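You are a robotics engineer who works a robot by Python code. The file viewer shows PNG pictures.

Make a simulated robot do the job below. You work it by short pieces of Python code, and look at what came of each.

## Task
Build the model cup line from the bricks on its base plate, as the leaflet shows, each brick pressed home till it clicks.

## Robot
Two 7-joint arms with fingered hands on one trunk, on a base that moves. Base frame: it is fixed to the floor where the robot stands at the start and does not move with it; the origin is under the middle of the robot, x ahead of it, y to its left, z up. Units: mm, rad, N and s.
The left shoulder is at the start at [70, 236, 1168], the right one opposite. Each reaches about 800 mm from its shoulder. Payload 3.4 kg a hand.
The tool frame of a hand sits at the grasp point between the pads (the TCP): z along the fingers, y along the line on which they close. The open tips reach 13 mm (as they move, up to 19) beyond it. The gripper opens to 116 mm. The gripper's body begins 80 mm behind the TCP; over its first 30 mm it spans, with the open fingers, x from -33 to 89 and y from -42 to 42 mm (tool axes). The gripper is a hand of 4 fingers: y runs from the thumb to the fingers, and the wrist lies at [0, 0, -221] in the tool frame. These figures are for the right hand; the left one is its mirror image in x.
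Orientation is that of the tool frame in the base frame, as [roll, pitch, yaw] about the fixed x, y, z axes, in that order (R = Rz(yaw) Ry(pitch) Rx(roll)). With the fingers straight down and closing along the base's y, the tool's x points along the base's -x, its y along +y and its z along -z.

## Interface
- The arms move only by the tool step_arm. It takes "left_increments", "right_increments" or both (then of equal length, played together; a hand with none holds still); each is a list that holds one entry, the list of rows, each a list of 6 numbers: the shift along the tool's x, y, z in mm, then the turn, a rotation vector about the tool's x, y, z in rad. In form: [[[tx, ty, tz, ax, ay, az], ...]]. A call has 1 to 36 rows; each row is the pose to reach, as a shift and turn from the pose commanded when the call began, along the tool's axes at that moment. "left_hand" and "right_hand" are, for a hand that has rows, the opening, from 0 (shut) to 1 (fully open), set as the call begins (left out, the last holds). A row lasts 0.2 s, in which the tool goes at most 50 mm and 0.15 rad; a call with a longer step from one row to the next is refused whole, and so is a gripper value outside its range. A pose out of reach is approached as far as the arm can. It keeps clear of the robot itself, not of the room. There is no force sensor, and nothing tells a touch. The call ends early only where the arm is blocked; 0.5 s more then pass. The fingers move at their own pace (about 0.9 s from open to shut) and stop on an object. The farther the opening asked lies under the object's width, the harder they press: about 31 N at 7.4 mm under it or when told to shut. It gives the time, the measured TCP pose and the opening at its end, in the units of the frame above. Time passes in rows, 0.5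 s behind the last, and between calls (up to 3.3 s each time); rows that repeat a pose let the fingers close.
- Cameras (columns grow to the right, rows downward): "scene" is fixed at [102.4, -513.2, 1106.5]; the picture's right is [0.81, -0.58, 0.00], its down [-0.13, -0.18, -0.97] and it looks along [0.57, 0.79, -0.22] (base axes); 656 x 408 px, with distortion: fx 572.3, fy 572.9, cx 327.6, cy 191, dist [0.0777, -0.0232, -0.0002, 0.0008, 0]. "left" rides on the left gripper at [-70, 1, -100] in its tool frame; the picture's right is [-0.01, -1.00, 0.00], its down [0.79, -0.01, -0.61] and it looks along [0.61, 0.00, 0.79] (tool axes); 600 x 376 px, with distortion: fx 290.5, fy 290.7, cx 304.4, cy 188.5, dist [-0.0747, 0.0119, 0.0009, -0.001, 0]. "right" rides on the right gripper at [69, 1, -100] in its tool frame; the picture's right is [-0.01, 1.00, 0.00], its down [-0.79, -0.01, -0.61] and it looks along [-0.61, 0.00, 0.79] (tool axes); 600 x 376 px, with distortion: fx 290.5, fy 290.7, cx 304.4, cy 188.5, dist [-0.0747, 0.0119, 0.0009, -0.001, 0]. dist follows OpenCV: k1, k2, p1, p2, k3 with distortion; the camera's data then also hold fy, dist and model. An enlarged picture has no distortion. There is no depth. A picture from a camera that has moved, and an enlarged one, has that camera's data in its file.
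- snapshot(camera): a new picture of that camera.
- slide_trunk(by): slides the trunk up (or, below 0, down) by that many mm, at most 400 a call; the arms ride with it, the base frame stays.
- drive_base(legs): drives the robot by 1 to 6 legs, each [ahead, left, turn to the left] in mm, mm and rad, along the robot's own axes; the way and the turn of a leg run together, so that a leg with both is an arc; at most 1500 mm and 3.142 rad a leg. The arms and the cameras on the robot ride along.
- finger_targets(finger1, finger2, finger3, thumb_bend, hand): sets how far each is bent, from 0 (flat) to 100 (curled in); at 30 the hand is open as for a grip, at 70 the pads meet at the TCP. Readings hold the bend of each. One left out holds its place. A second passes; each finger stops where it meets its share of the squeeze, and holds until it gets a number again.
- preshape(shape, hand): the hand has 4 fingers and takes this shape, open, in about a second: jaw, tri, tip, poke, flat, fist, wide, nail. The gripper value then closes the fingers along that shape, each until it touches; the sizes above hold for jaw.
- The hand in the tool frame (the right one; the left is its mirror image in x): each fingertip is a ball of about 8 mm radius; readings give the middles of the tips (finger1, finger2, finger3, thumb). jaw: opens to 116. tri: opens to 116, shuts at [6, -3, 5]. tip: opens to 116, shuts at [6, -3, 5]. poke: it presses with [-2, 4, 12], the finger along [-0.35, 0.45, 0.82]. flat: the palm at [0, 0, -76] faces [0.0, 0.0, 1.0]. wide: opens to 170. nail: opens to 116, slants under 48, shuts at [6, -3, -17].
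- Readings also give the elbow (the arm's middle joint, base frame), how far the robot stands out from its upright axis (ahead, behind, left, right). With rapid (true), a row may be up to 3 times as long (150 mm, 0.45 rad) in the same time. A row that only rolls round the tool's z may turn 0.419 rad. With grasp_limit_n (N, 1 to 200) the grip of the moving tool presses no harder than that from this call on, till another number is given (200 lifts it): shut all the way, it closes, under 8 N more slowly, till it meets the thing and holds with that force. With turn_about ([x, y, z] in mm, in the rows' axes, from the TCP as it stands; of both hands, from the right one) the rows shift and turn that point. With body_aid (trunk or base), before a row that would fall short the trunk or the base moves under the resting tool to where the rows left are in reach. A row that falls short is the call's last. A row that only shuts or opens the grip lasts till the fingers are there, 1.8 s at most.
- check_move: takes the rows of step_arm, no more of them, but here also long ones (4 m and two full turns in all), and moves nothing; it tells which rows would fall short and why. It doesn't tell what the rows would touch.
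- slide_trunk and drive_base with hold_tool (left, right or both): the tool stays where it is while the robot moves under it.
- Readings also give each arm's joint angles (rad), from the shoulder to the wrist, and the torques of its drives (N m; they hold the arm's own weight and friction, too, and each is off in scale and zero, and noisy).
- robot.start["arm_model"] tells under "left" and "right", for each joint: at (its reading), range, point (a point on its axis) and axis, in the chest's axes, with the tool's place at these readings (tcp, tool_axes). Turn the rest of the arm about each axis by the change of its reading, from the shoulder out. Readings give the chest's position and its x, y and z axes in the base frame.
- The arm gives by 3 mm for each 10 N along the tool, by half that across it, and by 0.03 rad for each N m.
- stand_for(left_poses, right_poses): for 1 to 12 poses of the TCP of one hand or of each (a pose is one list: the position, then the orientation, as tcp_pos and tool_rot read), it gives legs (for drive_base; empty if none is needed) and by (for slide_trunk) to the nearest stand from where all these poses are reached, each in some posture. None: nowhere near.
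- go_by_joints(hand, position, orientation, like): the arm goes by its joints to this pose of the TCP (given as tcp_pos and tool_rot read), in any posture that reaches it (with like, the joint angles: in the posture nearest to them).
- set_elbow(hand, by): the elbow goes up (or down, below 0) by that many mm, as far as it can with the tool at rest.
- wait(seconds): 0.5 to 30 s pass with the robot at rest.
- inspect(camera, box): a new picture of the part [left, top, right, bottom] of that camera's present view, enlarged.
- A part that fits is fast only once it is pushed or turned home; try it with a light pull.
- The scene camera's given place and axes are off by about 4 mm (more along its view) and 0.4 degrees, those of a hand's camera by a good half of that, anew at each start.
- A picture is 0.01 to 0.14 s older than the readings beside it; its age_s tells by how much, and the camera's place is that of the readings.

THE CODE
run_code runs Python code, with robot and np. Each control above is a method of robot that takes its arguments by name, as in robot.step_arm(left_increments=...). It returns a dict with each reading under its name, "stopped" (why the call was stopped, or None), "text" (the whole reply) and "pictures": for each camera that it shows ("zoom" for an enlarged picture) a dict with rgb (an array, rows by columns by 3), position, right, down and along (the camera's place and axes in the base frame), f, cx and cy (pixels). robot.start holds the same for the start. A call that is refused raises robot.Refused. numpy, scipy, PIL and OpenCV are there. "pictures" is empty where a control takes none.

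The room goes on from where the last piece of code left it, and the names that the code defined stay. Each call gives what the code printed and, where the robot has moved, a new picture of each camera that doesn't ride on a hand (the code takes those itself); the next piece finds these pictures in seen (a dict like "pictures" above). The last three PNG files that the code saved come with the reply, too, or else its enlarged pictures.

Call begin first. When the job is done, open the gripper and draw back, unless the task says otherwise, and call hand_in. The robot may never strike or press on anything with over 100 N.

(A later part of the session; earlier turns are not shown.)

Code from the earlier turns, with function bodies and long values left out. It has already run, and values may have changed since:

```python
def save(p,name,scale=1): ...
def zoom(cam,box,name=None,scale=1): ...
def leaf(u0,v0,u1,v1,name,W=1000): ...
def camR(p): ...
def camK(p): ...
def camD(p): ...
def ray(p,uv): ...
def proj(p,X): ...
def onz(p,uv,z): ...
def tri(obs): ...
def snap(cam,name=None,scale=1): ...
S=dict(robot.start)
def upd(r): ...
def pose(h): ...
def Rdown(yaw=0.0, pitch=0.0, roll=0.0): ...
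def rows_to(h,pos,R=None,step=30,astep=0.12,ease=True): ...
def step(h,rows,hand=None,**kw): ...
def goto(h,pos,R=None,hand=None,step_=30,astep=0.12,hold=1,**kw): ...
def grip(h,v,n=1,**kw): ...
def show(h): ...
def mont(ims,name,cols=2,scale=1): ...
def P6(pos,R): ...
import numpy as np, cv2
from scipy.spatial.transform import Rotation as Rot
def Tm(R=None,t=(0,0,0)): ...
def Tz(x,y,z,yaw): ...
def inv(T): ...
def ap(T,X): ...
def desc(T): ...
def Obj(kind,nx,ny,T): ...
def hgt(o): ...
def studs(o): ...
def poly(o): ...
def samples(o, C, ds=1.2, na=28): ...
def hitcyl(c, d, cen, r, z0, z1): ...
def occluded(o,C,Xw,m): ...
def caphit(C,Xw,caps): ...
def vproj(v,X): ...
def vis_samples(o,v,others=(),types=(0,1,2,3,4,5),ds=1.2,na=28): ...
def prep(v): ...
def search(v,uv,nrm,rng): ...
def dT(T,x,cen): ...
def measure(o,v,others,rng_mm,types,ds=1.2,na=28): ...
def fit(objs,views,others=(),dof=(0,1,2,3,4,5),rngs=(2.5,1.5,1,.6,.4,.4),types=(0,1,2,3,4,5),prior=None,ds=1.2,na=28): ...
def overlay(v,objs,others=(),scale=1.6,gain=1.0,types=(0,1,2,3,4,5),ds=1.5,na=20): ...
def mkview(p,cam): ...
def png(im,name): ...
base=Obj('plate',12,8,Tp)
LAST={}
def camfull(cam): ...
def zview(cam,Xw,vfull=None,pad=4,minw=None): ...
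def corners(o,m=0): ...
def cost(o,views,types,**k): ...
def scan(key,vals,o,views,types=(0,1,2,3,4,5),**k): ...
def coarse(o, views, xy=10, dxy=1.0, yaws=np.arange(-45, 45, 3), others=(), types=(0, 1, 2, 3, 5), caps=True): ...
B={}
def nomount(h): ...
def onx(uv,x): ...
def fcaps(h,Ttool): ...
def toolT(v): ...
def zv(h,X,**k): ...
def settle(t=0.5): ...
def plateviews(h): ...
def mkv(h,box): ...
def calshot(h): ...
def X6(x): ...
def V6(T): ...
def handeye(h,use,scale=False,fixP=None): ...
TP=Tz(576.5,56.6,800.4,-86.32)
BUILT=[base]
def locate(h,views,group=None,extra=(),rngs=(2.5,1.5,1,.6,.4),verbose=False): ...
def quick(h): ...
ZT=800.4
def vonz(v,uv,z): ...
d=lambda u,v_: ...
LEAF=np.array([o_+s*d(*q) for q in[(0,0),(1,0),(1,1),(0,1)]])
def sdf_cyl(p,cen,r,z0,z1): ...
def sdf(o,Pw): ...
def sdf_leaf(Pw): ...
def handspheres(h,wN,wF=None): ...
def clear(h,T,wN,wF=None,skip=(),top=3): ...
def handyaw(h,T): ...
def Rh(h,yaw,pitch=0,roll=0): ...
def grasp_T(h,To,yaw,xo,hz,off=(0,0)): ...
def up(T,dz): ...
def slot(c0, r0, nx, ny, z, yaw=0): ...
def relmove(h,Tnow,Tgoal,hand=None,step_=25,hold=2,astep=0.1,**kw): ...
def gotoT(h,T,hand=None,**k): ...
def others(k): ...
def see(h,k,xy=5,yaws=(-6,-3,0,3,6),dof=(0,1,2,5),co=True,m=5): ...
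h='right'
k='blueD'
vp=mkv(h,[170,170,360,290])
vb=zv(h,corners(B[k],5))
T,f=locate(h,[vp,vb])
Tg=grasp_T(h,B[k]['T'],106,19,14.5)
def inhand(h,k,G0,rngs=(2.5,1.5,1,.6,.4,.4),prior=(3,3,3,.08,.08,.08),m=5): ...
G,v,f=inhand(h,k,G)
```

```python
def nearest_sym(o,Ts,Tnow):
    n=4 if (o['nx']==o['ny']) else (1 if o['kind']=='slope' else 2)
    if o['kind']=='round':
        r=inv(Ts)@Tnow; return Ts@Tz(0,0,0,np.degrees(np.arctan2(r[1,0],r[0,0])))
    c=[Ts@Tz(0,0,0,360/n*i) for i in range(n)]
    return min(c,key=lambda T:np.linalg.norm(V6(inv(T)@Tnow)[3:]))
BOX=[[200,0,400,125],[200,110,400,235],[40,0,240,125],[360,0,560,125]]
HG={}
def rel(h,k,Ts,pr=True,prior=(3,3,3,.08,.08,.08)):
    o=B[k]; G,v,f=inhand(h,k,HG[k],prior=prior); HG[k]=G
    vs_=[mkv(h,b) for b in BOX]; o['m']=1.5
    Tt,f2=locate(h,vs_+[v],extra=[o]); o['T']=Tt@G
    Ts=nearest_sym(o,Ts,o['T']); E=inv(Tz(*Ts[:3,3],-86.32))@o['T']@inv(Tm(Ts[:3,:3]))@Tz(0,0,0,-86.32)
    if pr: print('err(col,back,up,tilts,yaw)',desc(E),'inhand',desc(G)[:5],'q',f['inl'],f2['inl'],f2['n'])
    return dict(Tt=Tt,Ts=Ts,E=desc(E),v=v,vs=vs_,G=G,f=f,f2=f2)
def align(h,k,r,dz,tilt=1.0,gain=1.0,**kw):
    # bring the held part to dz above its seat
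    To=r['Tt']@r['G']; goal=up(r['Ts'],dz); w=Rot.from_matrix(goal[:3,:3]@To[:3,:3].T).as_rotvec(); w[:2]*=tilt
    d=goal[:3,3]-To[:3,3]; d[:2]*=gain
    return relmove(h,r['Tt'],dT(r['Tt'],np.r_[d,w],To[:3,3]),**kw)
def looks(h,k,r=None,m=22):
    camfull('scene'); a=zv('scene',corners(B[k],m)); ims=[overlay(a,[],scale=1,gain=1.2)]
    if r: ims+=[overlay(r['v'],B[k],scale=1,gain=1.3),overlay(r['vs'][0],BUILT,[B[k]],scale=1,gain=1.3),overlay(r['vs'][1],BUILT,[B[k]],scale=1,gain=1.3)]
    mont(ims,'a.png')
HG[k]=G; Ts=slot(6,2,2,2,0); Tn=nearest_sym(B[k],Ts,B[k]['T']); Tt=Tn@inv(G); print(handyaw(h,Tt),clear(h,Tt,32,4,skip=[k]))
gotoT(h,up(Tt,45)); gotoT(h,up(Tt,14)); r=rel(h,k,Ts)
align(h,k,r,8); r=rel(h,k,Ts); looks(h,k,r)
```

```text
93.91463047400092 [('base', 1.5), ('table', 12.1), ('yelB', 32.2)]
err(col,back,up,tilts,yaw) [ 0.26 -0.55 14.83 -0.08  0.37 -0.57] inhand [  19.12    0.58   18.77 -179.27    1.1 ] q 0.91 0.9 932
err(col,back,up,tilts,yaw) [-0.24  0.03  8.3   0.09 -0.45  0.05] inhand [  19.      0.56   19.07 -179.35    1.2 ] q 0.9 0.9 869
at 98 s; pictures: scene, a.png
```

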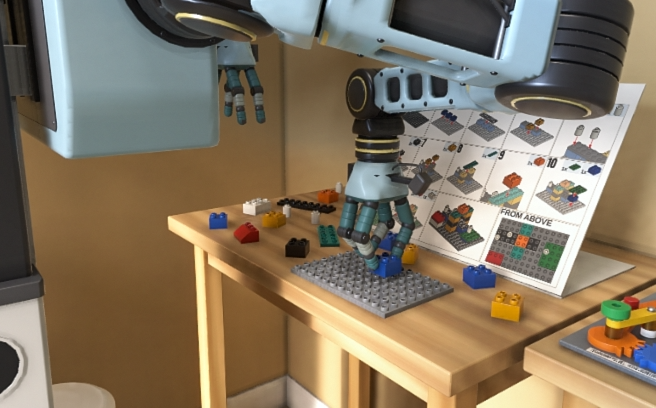

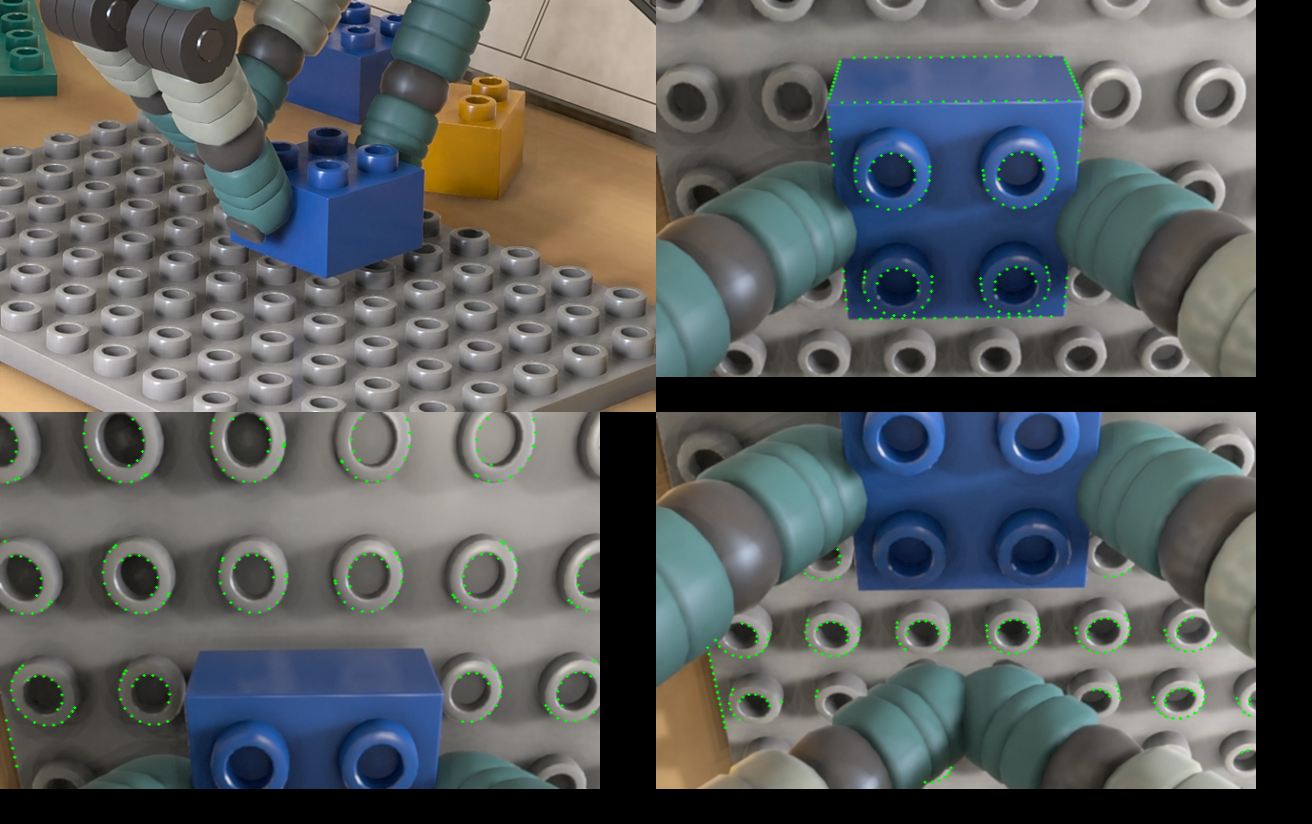

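```python
align(h,k,r,5.5); r=rel(h,k,Ts)
if np.hypot(*r['E'][:2])>0.5: align(h,k,r,5.5); r=rel(h,k,Ts)
print(S['right_joint torques'])
cz=r['E'][2]
for i in range(4):
    step(h,[[0,0,2,0,0,0]]*2); cz-=2; print('cmd',round(cz,1),S['right_joint torques'],S['right_fingertips'][0],S['right_fingertips'][3]); r=rel(h,k,Ts)
looks(h,k,r)
```

```text
err(col,back,up,tilts,yaw) [ 0.31  0.19  5.33  0.26  0.19 -0.12] inhand [  19.05    0.43   18.98 -179.36    1.49] q 0.89 0.89 836
[9.35, 0.72, 5.74, 1.85, 0.03, -0.06, -0.06]
cmd 3.3 [9.03, -0.58, 5.56, 1.91, -0.07, 0.0, -0.02] [18.9, 20.4, 4.1] [18.9, -20.0, 3.4]
err(col,back,up,tilts,yaw) [ 0.22  0.41  3.75 -0.1   0.09  0.14] inhand [  19.01    0.5    19.07 -179.45    1.13] q 0.87 0.9 828
cmd 1.3 [8.35, -0.16, 4.65, 0.98, -0.18, -0.04, -0.07] [18.9, 20.4, 4.1] [18.9, -20.0, 3.4]
err(col,back,up,tilts,yaw) [-0.15  0.26  2.99  0.15 -0.18 -0.27] inhand [  19.13    0.49   18.71 -179.66    1.33] q 0.88 0.9 806
cmd -0.7 [7.51, 0.29, 3.79, 0.69, -0.24, 0.13, -0.11] [18.9, 20.4, 4.1] [18.9, -20.0, 3.4]
err(col,back,up,tilts,yaw) [-0.16  0.31  2.74  0.23 -0.62 -0.39] inhand [  19.24    0.51   18.41 -179.98    1.39] q 0.91 0.9 795
cmd -2.7 [6.89, -0.17, 3.1, 0.73, -0.06, 0.25, -0.04] [18.9, 20.4, 4.1] [18.9, -20.0, 3.4]
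err(col,back,up,tilts,yaw) [-0.11  0.31  2.06  0.38 -2.98 -0.41] inhand [ 19.87   0.47  18.17 177.79   1.48] q 0.91 0.9 784
at 101 s; pictures: scene, a.png
```

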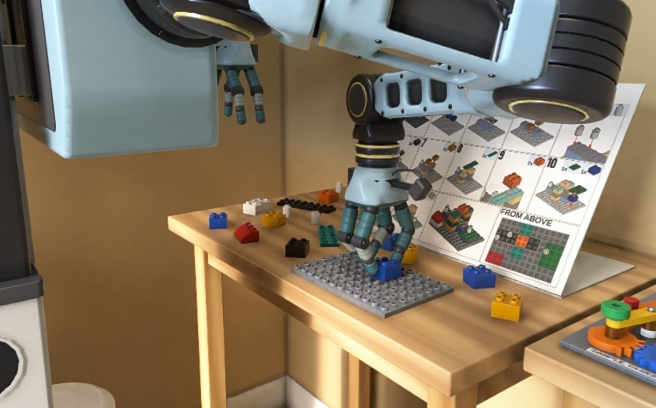

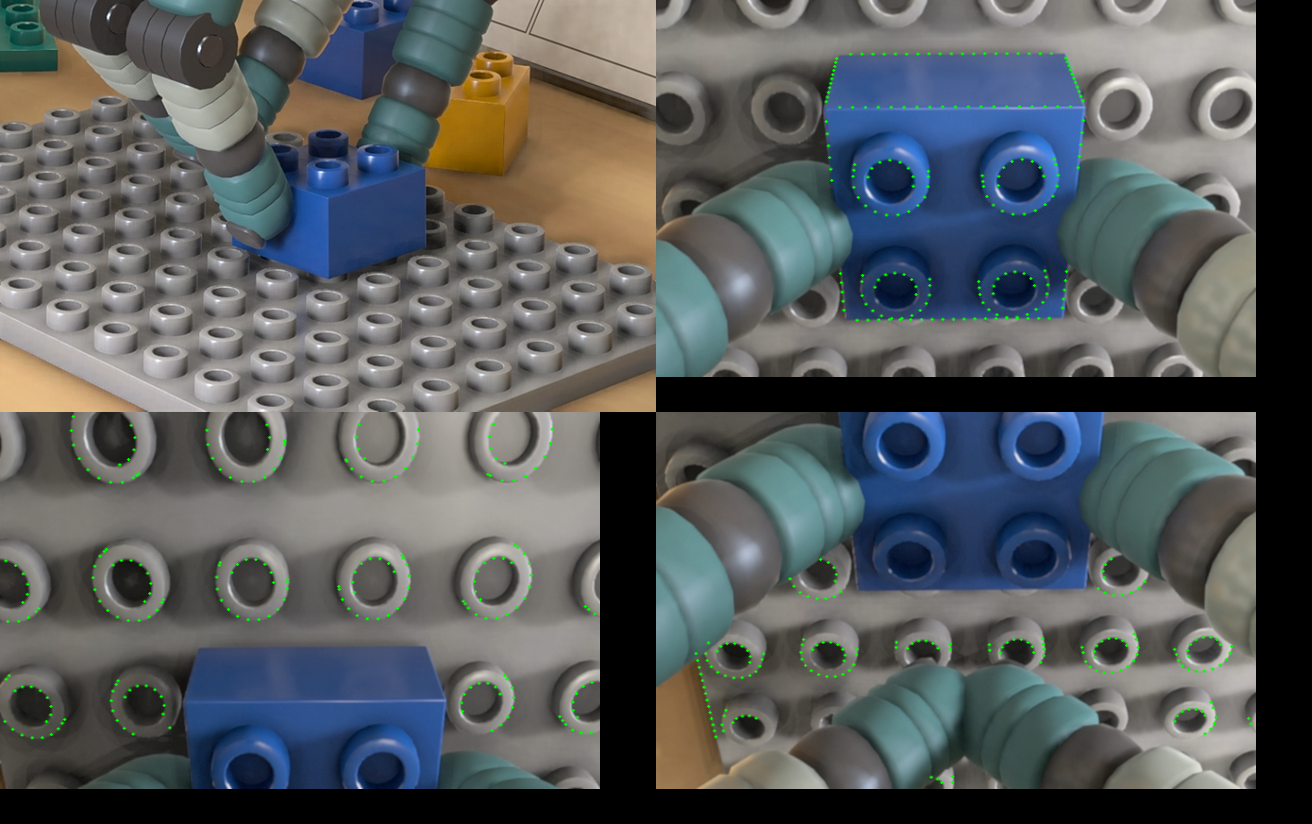

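```python
for i in range(3):
    step(h,[[0,0,2,0,0,0]]*2); cz-=2; print('cmd',round(cz,1),S['right_joint torques'],S['right_fingertips'][0],S['right_fingertips'][3]); r=rel(h,k,Ts)
    if r['E'][2]<0.35 or abs(r['E'][4])>7: break
looks(h,k,r)
```

```text
cmd -4.7 [6.3, 1.42, 2.88, 0.88, -0.09, 0.22, -0.1] [18.9, 20.4, 4.1] [18.9, -20.0, 3.4]
err(col,back,up,tilts,yaw) [-0.07  0.29  0.5   0.42 -2.38 -0.39] inhand [ 19.67   0.48  18.02 178.46   1.5 ] q 0.92 0.9 771
cmd -6.7 [6.04, 0.36, 2.31, 0.42, 0.03, 0.09, -0.1] [18.9, 20.4, 4.1] [18.9, -20.0, 3.4]
err(col,back,up,tilts,yaw) [-0.14  0.24 -0.22  0.4   0.04 -0.28] inhand [  19.04    0.53   17.87 -179.11    1.44] q 0.9 0.89 769
at 102 s; pictures: scene, a.png
```

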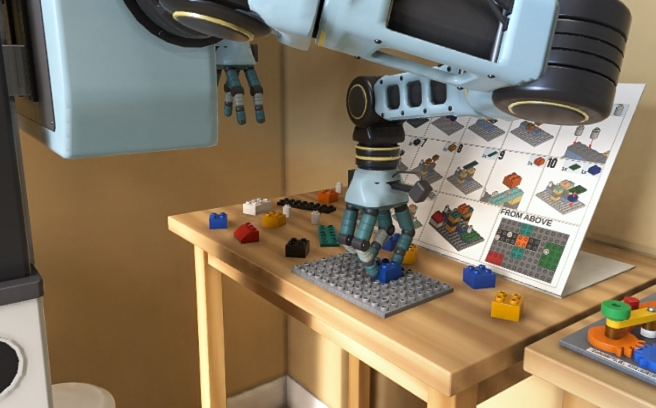

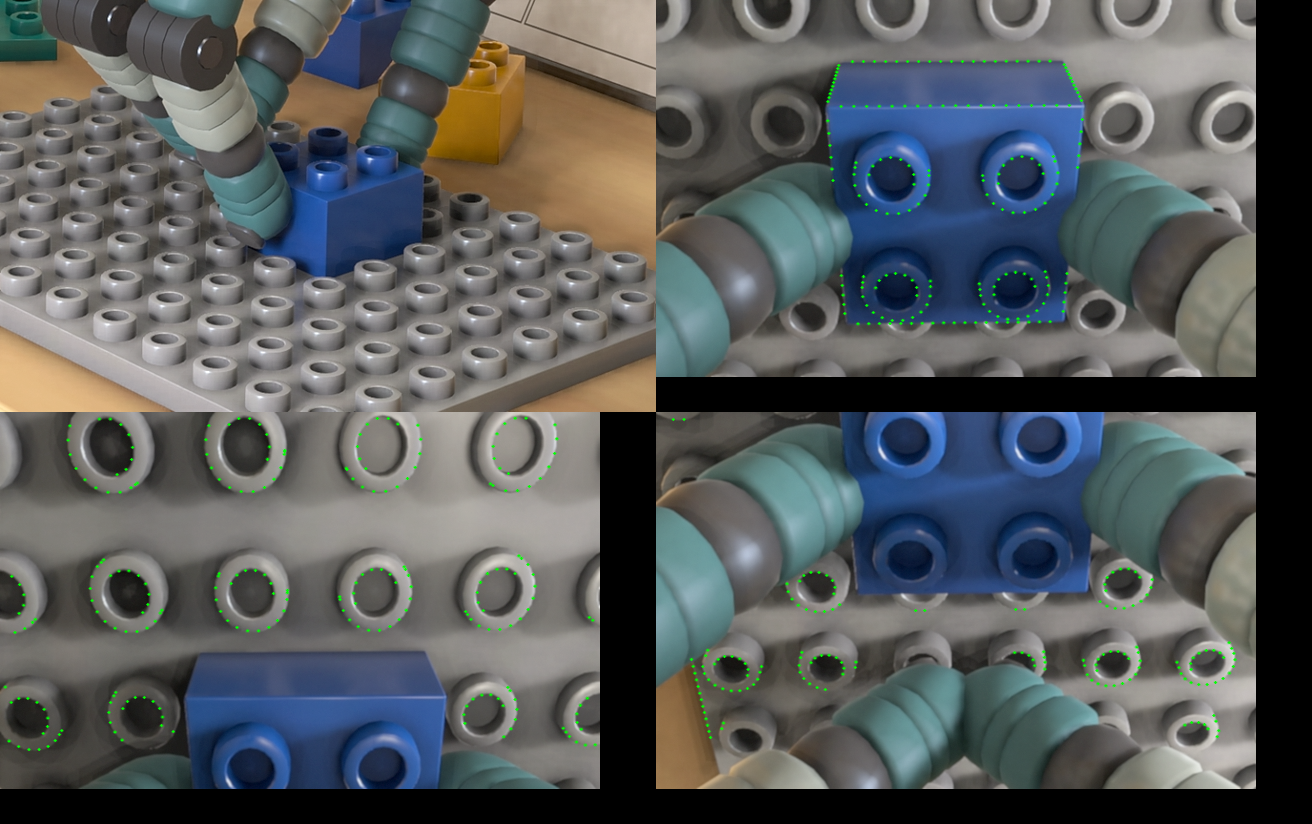

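```python
step(h,[[0,0,2,0,0,0]]*3); cz-=2; r=rel(h,k,Ts)
step(h,[[0,0,-4,0,0,0],[0,0,-7.5,0,0,0],[0,0,-7.5,0,0,0]]); r=rel(h,k,Ts)
grip(h,44/116,n=2); show(h)
step(h,[[0,0,-z,0,0,0] for z in(5,15,30,30)])
B[k]['T']=r['Ts'].copy(); B[k]['m']=0.3
def errof(o,Ts):
    Ts=nearest_sym(o,Ts,o['T']); return desc(inv(Tz(*Ts[:3,3],-86.32))@o['T']@inv(Tm(Ts[:3,:3]))@Tz(0,0,0,-86.32))
SL={}
def verify(h,k,name=None):
    o=dict(B[k],T=B[k]['T'].copy()); grp=[b for b in BUILT if b is not B[k]]; camfull(h)
    if h=='scene':
        v=zv(h,corners(o,5)); vs_=[zv(h,corners(base))]
        v['caps']=vs_[0]['caps']=fcaps('right',Tm(pose('right')[1],pose('right')[0]))+fcaps('left',Tm(pose('left')[1],pose('left')[0]))
        locate(h,vs_+[v],grp,extra=[o],rngs=(1,.6,.4)); f=fit(o,[v],others=grp,dof=(2,3,4),rngs=(2,1,.6,.4,.4),ds=.8)
    else:
        v=zv(h,corners(o,6)); vs_=[mkv(h,b) for b in BOX]; locate(h,vs_+[v],grp,extra=[o]); f=fit(o,[v],others=grp,rngs=(2,1,.6,.4,.4),ds=.8,prior=(3,3,3,.08,.08,.08))
    print('verify',h,k,errof(o,SL[k]),f['inl'],f['n']); return v,o
SL[k]=Ts
v,o=verify(h,k); v2_,o2=verify('scene',k); mont([overlay(v,o,BUILT,scale=1.2),overlay(v2_,[],scale=1.2)],'a.png')
def plate_shift():
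    camfull('scene'); v=zv('scene',corners(base)); v['caps']=fcaps('right',Tm(pose('right')[1],pose('right')[0]))+fcaps('left',Tm(pose('left')[1],pose('left')[0]))
    cp=[dict(o,T=o['T'].copy()) for o in BUILT]; f=fit(cp,[v],dof=(0,1,5),rngs=(3,2,1,.6),na=16); print('plate shift',desc(inv(TP)@cp[0]['T'])[[0,1,5]],f['inl'])
BUILT.append(B[k]); plate_shift()
```

```text
err(col,back,up,tilts,yaw) [-0.13  0.28 -0.18  0.61  0.09 -0.45] inhand [  19.13    0.52   17.49 -178.91    1.62] q 0.91 0.9 759
err(col,back,up,tilts,yaw) [-0.15  0.25 -0.2   0.47  0.07 -0.34] inhand [  19.15    0.51   18.53 -179.26    1.62] q 0.92 0.9 786
right [593.8, 64.0, 824.2] [3.12, -0.016, -1.496] w 43.6 bend [55.0, 55.0, 55.0, 55.0] tips [[18.7, 29.8, 5.6], [-20.2, 29.4, 5.0], [-19.0, -28.3, 4.2], [19.1, -29.7, 4.8]]
verify right blueD [-0.05  0.34  0.05  0.52 -0.04 -0.19] 0.8 277
verify scene blueD [ 0.09 -0.08  0.05 -0.23 -0.28  0.  ] 0.88 244
plate shift [-0.5  -0.39  0.06] 0.89
at 106 s; pictures: scene, a.png
```

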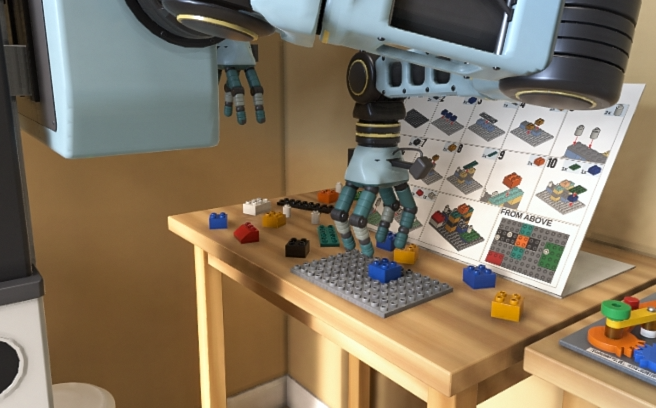

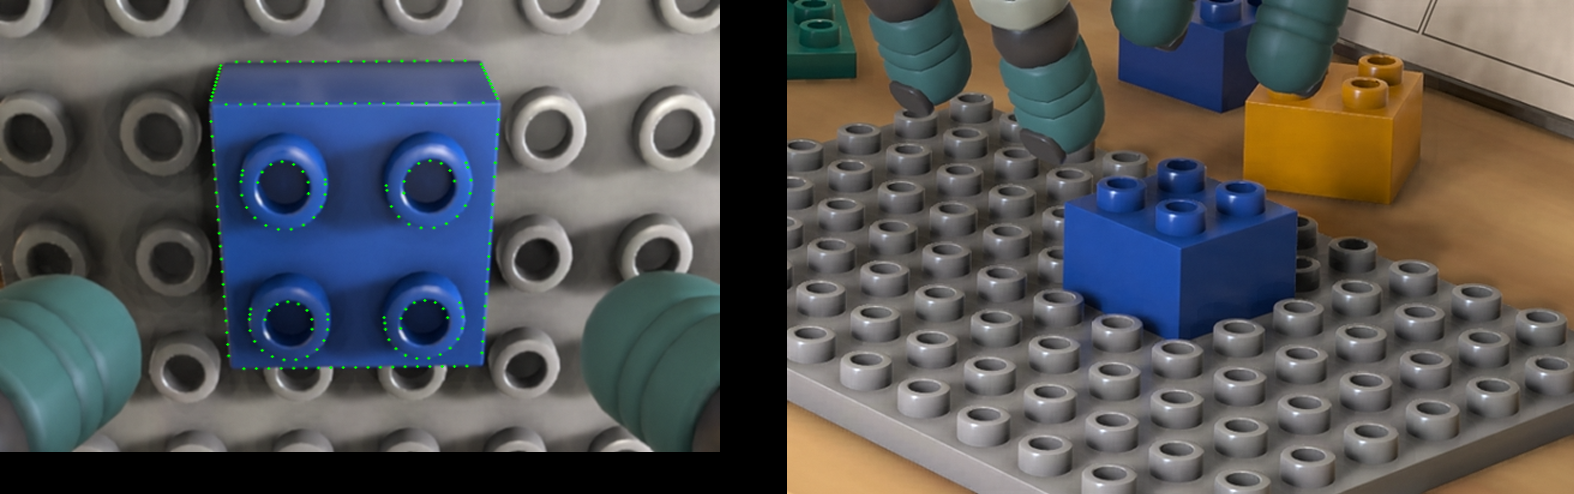

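```python
SAFE=935
def travel(h,Tgoal,hand=None,zs=None):
    zs=zs or SAFE; p,R=pose(h)
    if p[2]<zs-3: goto(h,[p[0],p[1],zs],R,hold=0,step_=25)
    p,R=pose(h); z=max(zs,Tgoal[2,3])
    r=goto(h,[Tgoal[0,3],Tgoal[1,3],z],Tgoal[:3,:3],hand,hold=0)
    if z>Tgoal[2,3]+1: r=gotoT(h,Tgoal)
    e=V6(inv(Tm(pose(h)[1],pose(h)[0]))@Tgoal)
    if np.linalg.norm(e[:3])>6 or np.linalg.norm(e[3:])>.04: print(r['text']); raise RuntimeError('travel fell short %s'%e)
def approach(h,k,yaw,xo,hz,wopen,off=(0,0),zs=None,dz0=40):
    Tg=grasp_T(h,B[k]['T'],yaw,xo,hz,off); print('yaw',round(handyaw(h,Tg)),'clear',clear(h,Tg,wopen,skip=[k]))
    travel(h,up(Tg,dz0),hand=wopen/116,zs=zs)
    v,f=see(h,k,xy=7); print('seen',desc(B[k]['T']),f['inl'],f['n'])
    if f['inl']<0.55: png(overlay(v,B[k]),'a.png'); raise RuntimeError('poor fit')
    relmove(h,toolT(v),up(grasp_T(h,B[k]['T'],yaw,xo,hz,off),12))
    v,f=see(h,k,xy=3,yaws=(-2,0,2))
    if f['inl']<0.55: png(overlay(v,B[k]),'a.png'); raise RuntimeError('poor fit')
    relmove(h,toolT(v),grasp_T(h,B[k]['T'],yaw,xo,hz,off),step_=8)
    for i in range(4):
        v,f=see(h,k,xy=3,yaws=(-2,0,2)); Tg=grasp_T(h,B[k]['T'],yaw,xo,hz,off); e=desc(inv(toolT(v))@Tg); print(' grasp err',e,f['inl'])
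        if (abs(e[0])<0.6 and abs(e[1])<1.0 and abs(e[2])<0.8 and abs(e[5])<.7) or i==3: break
        relmove(h,toolT(v),Tg)
    HG[k]=inv(toolT(v))@B[k]['T']; return v
def closelift(h,k,w,lift=50,**kw):
    grip(h,(w+3)/116); grip(h,max(0,w-13)/116,n=2,**kw)
    G,v,f=inhand(h,k,HG[k]); print('closed',desc(G),f['inl'],S[h+'_bend'])
    step(h,[[0,0,-z,0,0,0] for z in(4,10,20,35,lift,lift)])
    G,v,f=inhand(h,k,G); print('lifted',desc(G),f['inl']); HG[k]=G; return v
def hover(h,k,Ts,yaw,dz=14,w=32,zs=None,bias=(0,0)):
    G=HG[k]; o=B[k]
    if o['kind']=='round': Tn=Ts@Tz(0,0,0,yaw-handyaw(h,Ts@inv(G)))
    else:
        n=4 if (o['nx']==o['ny']) else (1 if o['kind']=='slope' else 2)
        Tn=min([Ts@Tz(0,0,0,360/n*i) for i in range(n)],key=lambda T:abs((handyaw(h,T@inv(G))-yaw+180)%360-180))
    Tt=Tn@inv(G); print('yaw',round(handyaw(h,Tt)),clear(h,Tt,w,skip=[k]),clear(h,Tt,w+12,skip=[k])); SL[k]=Ts
    travel(h,Tm(None,TP[:3,:3]@[bias[0],bias[1],dz])@Tt,zs=zs); return rel(h,k,Ts)
def fine(h,k,r,dz=5.6,tol=0.45,n=6):
    for i in range(n):
        if np.hypot(*r['E'][:2])<tol and abs(r['E'][2]-dz)<1.0 and abs(r['E'][5])<.7 and i>0: break
        align(h,k,r,dz,tilt=0.7,gain=1.0 if i<2 else 0.7); r=rel(h,k,SL[k])
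    return r
def push(h,k,r,maxdef=11,inc=2,extra=2):
    cz=r['E'][2]; home=False
    while cz>-maxdef:
        step(h,[[0,0,inc,0,0,0]]*2); cz-=inc; print('cmd %.1f'%cz,end=' '); r=rel(h,k,SL[k]); E=r['E']
        if E[2]<0.25 and max(abs(E[3:5]))<1.3: home=True; break
        if max(abs(E[3:5]))>7 or np.hypot(*E[:2])>1.8: print('ABORT'); break
    if home and extra: step(h,[[0,0,extra,0,0,0]]*3); cz-=extra
    return r,cz,home
def release(h,k,cz,wopen,rise=30):
    b=max(0,-cz-1.5); step(h,[[0,0,-b/2,0,0,0],[0,0,-b,0,0,0],[0,0,-b,0,0,0]])
    grip(h,wopen/116,n=2); step(h,[[0,0,-z,0,0,0] for z in(4,12,(12+rise)/2,rise,rise)])
def done(h,k,scene=True):
    B[k]['T']=nearest_sym(B[k],SL[k],B[k]['T']); B[k]['m']=0.3
    v,o=verify(h,k); ims=[overlay(v,o,BUILT,scale=1.2,gain=1.3)]
    if scene: v2_,o2=verify('scene',k); ims.append(overlay(v2_,[],scale=1.2,gain=1.3))
    mont(ims,'b.png')
    if not any(b is B[k] for b in BUILT): BUILT.append(B[k])
    plate_shift()
k='blueC'
for yw in(-21,69): print(yw,clear('right',grasp_T('right',B[k]['T'],yw,19,14.5),46,skip=[k]))
for yw in(7,97): 
    for xo in (19,-19): print('blueB',yw,xo,clear('right',grasp_T('right',B['blueB']['T'],yw,xo,14.5),44,skip=['blueB']))
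```

```text
-21 [('leaf', -2.4), ('table', 6.3), ('yelC', 26.3)]
69 [('leaf', 0.2), ('table', 6.3), ('base', 13.7)]
blueB 7 19 [('leaf', -6.6), ('table', 6.3), ('yelB', 9.0)]
blueB 7 -19 [('yelB', 1.0), ('table', 6.3), ('base', 20.3)]
blueB 97 19 [('leaf', -0.3), ('table', 6.3), ('base', 24.8)]
blueB 97 -19 [('yelB', -5.9), ('leaf', -2.7), ('table', 6.3)]
at 106 s; pictures: none, as the robot has not moved
```

```python
c=clear('right',grasp_T('right',B[k]['T'],-21,-19,14.5),45,skip=[k],top=4); print(c)
print(clear('right',grasp_T('right',B[k]['T'],-111,-19,14.5),45,skip=[k],top=4))
print(clear('right',grasp_T('right',B[k]['T'],-21,0,14.5),45,skip=[k],top=4))
if c[0][1]>2.5:
    v=approach(h,k,-21,-19,14.5,45,zs=890); png(overlay(zv(h,corners(B[k],22)),B[k]),'a.png')
```

```text
[('table', 6.3), ('base', 9.1), ('yelC', 26.5), ('leaf', 28.5)]
[('leaf', 0.3), ('table', 6.3), ('base', 14.1), ('yelB', 46.2)]
[('table', 6.3), ('leaf', 12.6), ('base', 22.5), ('yelC', 23.9)]
yaw -21 clear [('table', 6.3), ('base', 9.1), ('yelC', 26.5)]
seen [695.68 -35.5  800.44   0.     0.   -21.35] 0.89 240
 grasp err [-0.27  0.21 -0.03  0.43 -0.18 -0.05] 0.88
at 114 s; pictures: scene, a.png
```

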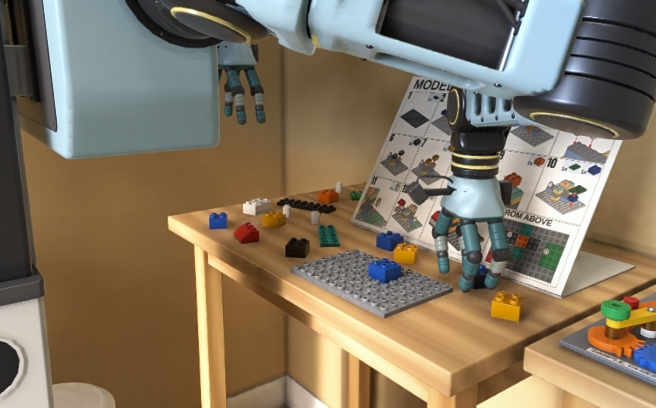

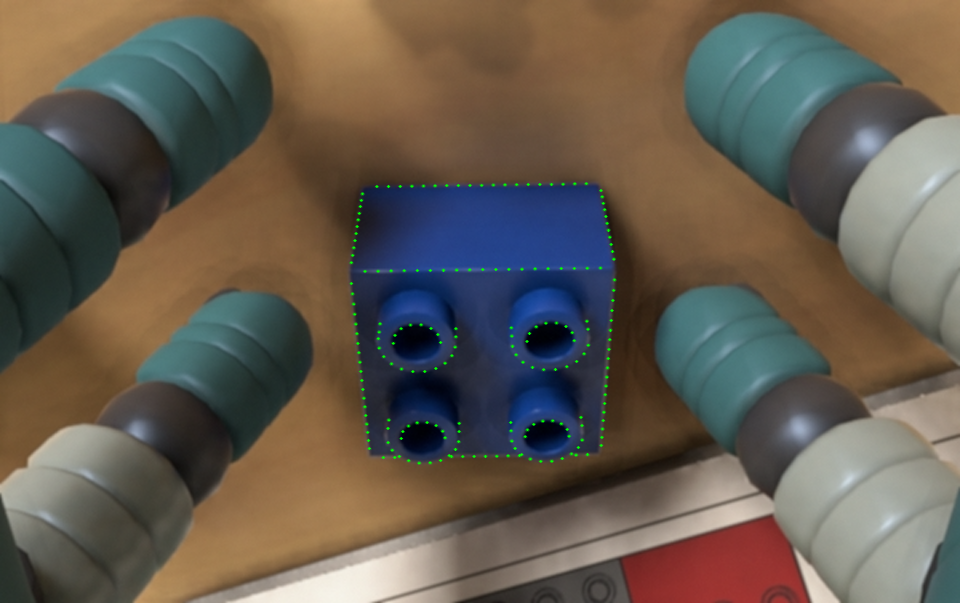

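```python
v=closelift(h,k,31.5); png(overlay(v,B[k]),'b.png')
r=hover(h,k,slot(3,2,2,2,0),-86,dz=14,zs=880); print(S['right_joint angles'])
align(h,k,r,8); r=rel(h,k,SL[k]); looks(h,k,r)
```

```text
closed [ -18.24    0.04   18.08 -179.47   -0.53  179.79] 0.89 [73.0, 61.0, 61.0, 66.0]
lifted [ -19.42    0.21   20.52 -179.91   -0.26 -179.86] 0.89
yaw -86 [('base', 3.3), ('table', 13.9), ('blueD', 25.7)] [('base', 3.4), ('table', 13.9), ('yelB', 25.1)]
err(col,back,up,tilts,yaw) [-1.32  1.27 15.5   0.12 -0.98  0.53] inhand [ -19.12    0.46   19.75 -179.7     0.45] q 0.87 0.87 772
[1.169, 0.414, -1.527, 1.934, 1.185, -1.59, 1.436]
err(col,back,up,tilts,yaw) [-0.84  0.32  8.3   0.19  0.28 -0.29] inhand [ -18.54    0.45   19.18 -179.8     0.24] q 0.91 0.88 739
at 124 s; pictures: scene, b.png, a.png
```

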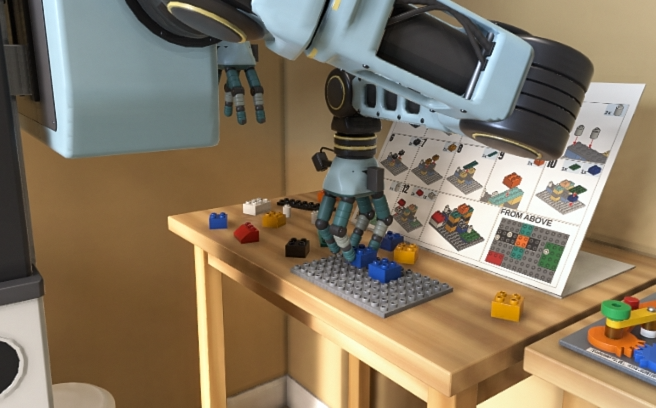

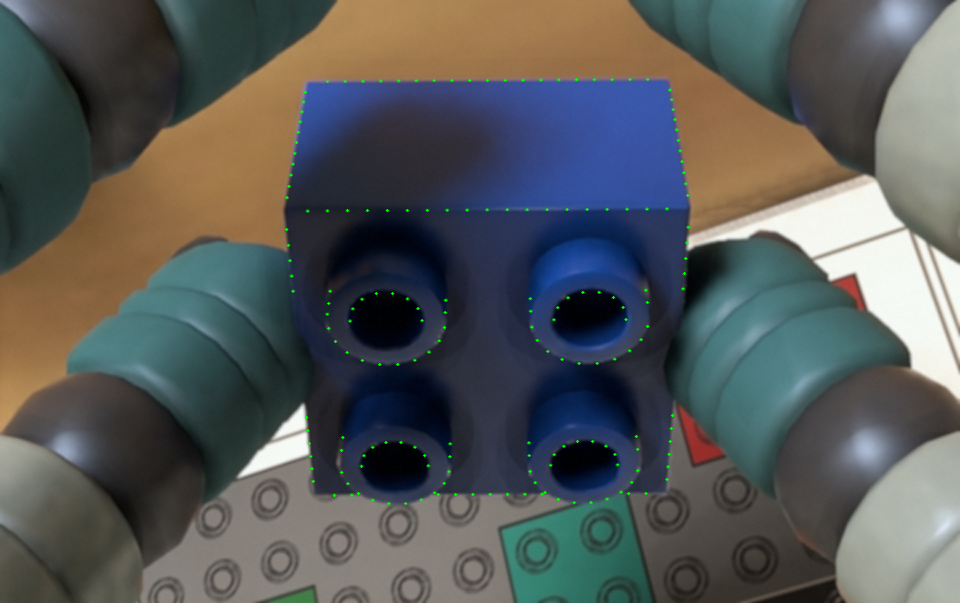

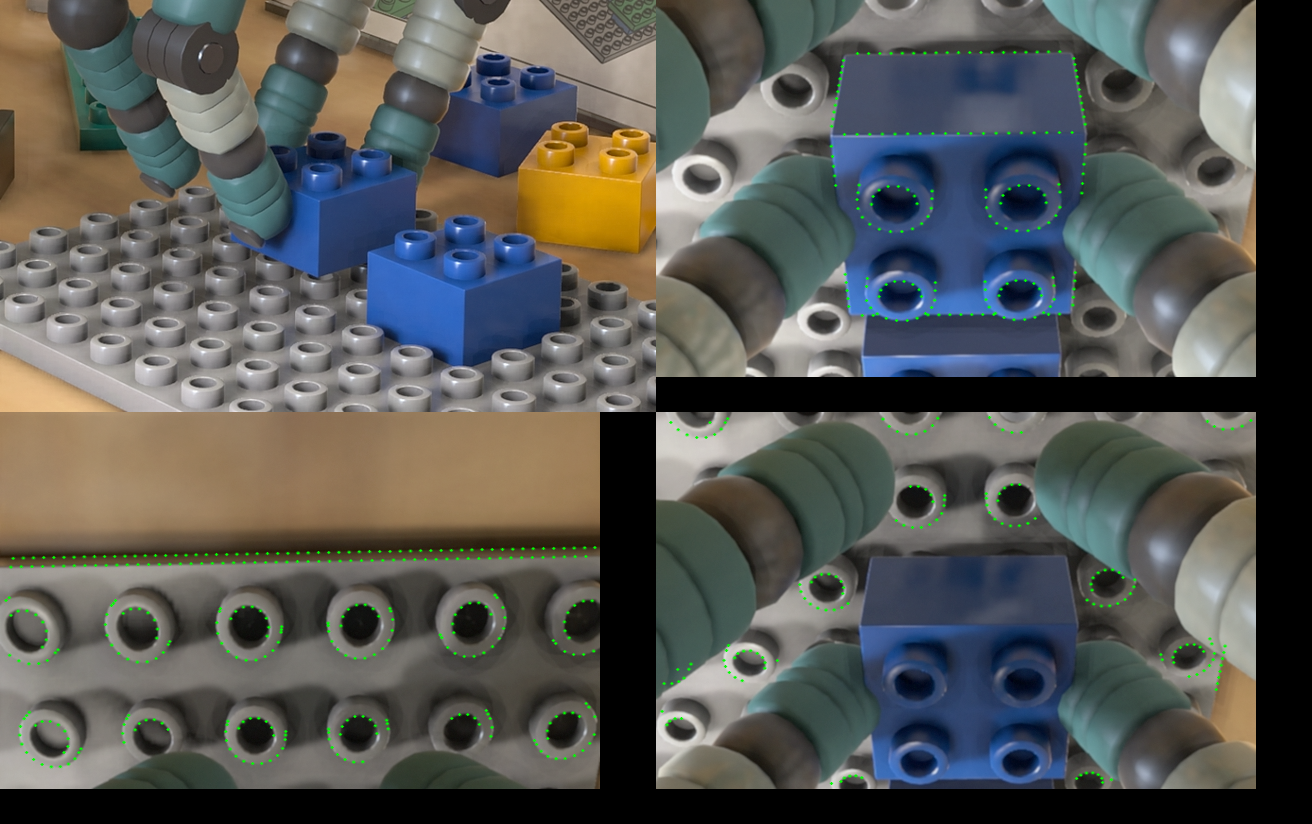

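```python
def allcaps(Tt=None,h=None):
    caps=[]
    for hh in('left','right'):
        T=Tt if hh==h else Tm(pose(hh)[1],pose(hh)[0]); sx=1 if hh=='right' else -1
        caps+=fcaps(hh,T)+[(ap(T,[0,0,-100]),ap(T,[0,0,-230]),45),(ap(T,[sx*40,0,-110]),ap(T,[sx*75,0,-110]),22)]
    return caps
def sceneview(X,extra=(),group=None,Tt=None,h=None):
    group=group or BUILT
    if 'scene' not in LAST: camfull('scene')
    v=zview('scene',X); w=zview('scene',corners(base)); v['caps']=w['caps']=allcaps(Tt,h)
    cp=[dict(o,T=o['T'].copy()) for o in group]
    f=fit(cp,[v,w],others=list(extra)+[o for o in B.values() if not any(o is g for g in group) and not any(o is e for e in extra)],dof=(0,1,5),rngs=(1.5,1,.6,.4),na=12,ds=2)
    D=group[0]['T']@inv(cp[0]['T']); v['T']=D@v['T']; v['shift']=desc(inv(TP)@cp[0]['T'])[[0,1,5]]; return v,f
def rel(h,k,Ts,pr=True,prior=(3,3,3,.08,.08,.08),scene=True):
    o=B[k]; G,v,f=inhand(h,k,HG[k],prior=prior)
    vs_=[mkv(h,b) for b in BOX]; o['m']=1.5
    Tt,f2=locate(h,vs_+[v],extra=[o]); o['T']=Tt@G; G1=G; sv_=None
    if scene:
        sv_,f3=sceneview(corners(o,6),[o],Tt=Tt,h=h)
        o['T']=Tt@HG[k]; fit(o,[v],others=BUILT,rngs=(2,1),prior=(1,1,1,.05,.05,.05),ds=.8)
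        f=fit(o,[v,sv_],others=BUILT,rngs=(1.8,1.2,.8,.5,.4),prior=prior,ds=.7); G=inv(Tt)@o['T']
    HG[k]=G
    Ts=nearest_sym(o,Ts,o['T']); E=errof(o,Ts)
    if pr: print('err',E,'inhand',desc(G)[:5],'mono dz %.2f'%(G1[2,3]-G[2,3]),'q',f['inl'],f['n'],f2['inl'],f2['n'])
    return dict(Tt=Tt,Ts=Ts,E=E,v=v,vs=vs_,G=G,f=f,f2=f2,sv=sv_)
def looks(h,k,r=None,m=22):
    a=zv('scene',corners(B[k],m)); ims=[overlay(a,[],scale=1,gain=1.2)]
    if r: ims+=[overlay(r['v'],B[k],BUILT,scale=1,gain=1.3),overlay(r['sv'],B[k],BUILT,scale=1,gain=1.3) if r['sv'] else overlay(r['vs'][0],BUILT,[B[k]],scale=1,gain=1.3),overlay(r['vs'][1],BUILT,[B[k]],scale=1,gain=1.3)]
    mont(ims,'a.png')
r=rel(h,k,SL[k]); r=fine(h,k,r); looks(h,k,r)
```

```text
err [-0.37  0.43  7.78  0.16  0.2  -0.34] inhand [ -19.03    0.56   19.71 -179.84    0.31] mono dz -0.53 q 0.81 504 0.87 740
err [ 0.22  0.16  5.23 -0.19  0.01  0.1 ] inhand [-19.06   0.47  19.72 179.83   0.42] mono dz -0.56 q 0.8 501 0.88 721
at 125 s; pictures: scene, a.png
```

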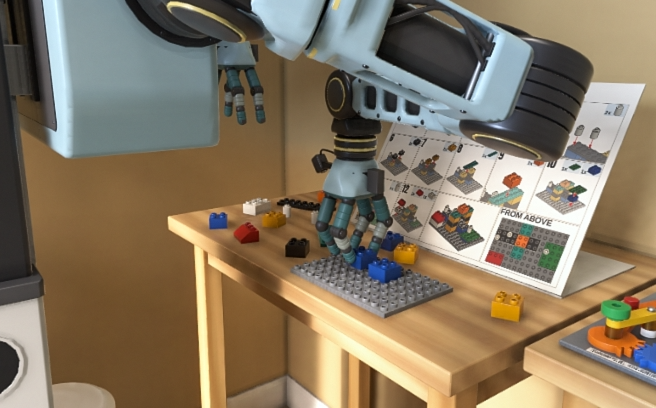

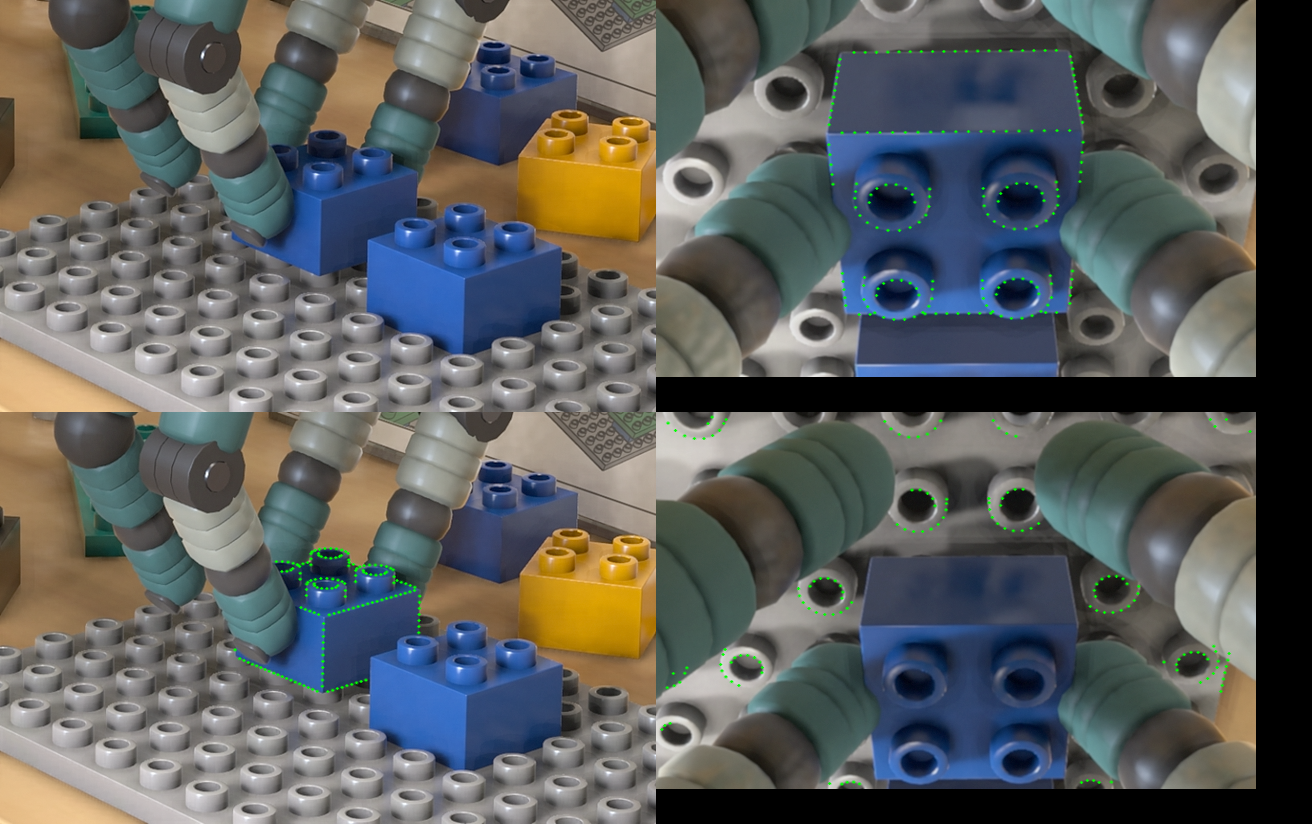

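```python
r,cz,home=push(h,k,r); print(home,cz); looks(h,k,r)
if home: release(h,k,cz,44); done(h,k)
```

```text
cmd 3.2 err [ 0.1   0.12  3.62 -0.02 -0.77  0.1 ] inhand [-19.37   0.54  19.7  179.97   1.2 ] mono dz -0.47 q 0.8 501 0.89 707
cmd 1.2 err [ 0.01  0.05  3.31 -0.25 -0.64  0.02] inhand [-19.25   0.43  19.37 179.75   1.  ] mono dz -0.44 q 0.81 500 0.89 695
cmd -0.8 err [ 0.08  0.09  2.98 -0.17 -0.95  0.09] inhand [-19.38   0.38  19.16 179.86   1.22] mono dz -0.43 q 0.82 504 0.87 691
cmd -2.8 err [ 0.19  0.22  1.83  0.35 -1.79  0.04] inhand [ -19.66    0.48   19.16 -179.68    1.96] mono dz -0.19 q 0.8 474 0.88 676
cmd -4.8 err [ 0.19  0.22 -0.12  0.39 -0.23  0.06] inhand [ -19.26    0.53   19.16 -179.64    0.42] mono dz -0.62 q 0.85 441 0.88 682
True -6.771730280311203
verify right blueC [ 0.07  0.29 -0.03  0.64 -0.17 -0.01] 0.83 296
verify scene blueC [ 0.1  -0.05  0.02 -0.14 -0.29  0.  ] 0.81 222
plate shift [-0.61 -0.51  0.23] 0.89
at 132 s; pictures: scene, a.png, b.png
```

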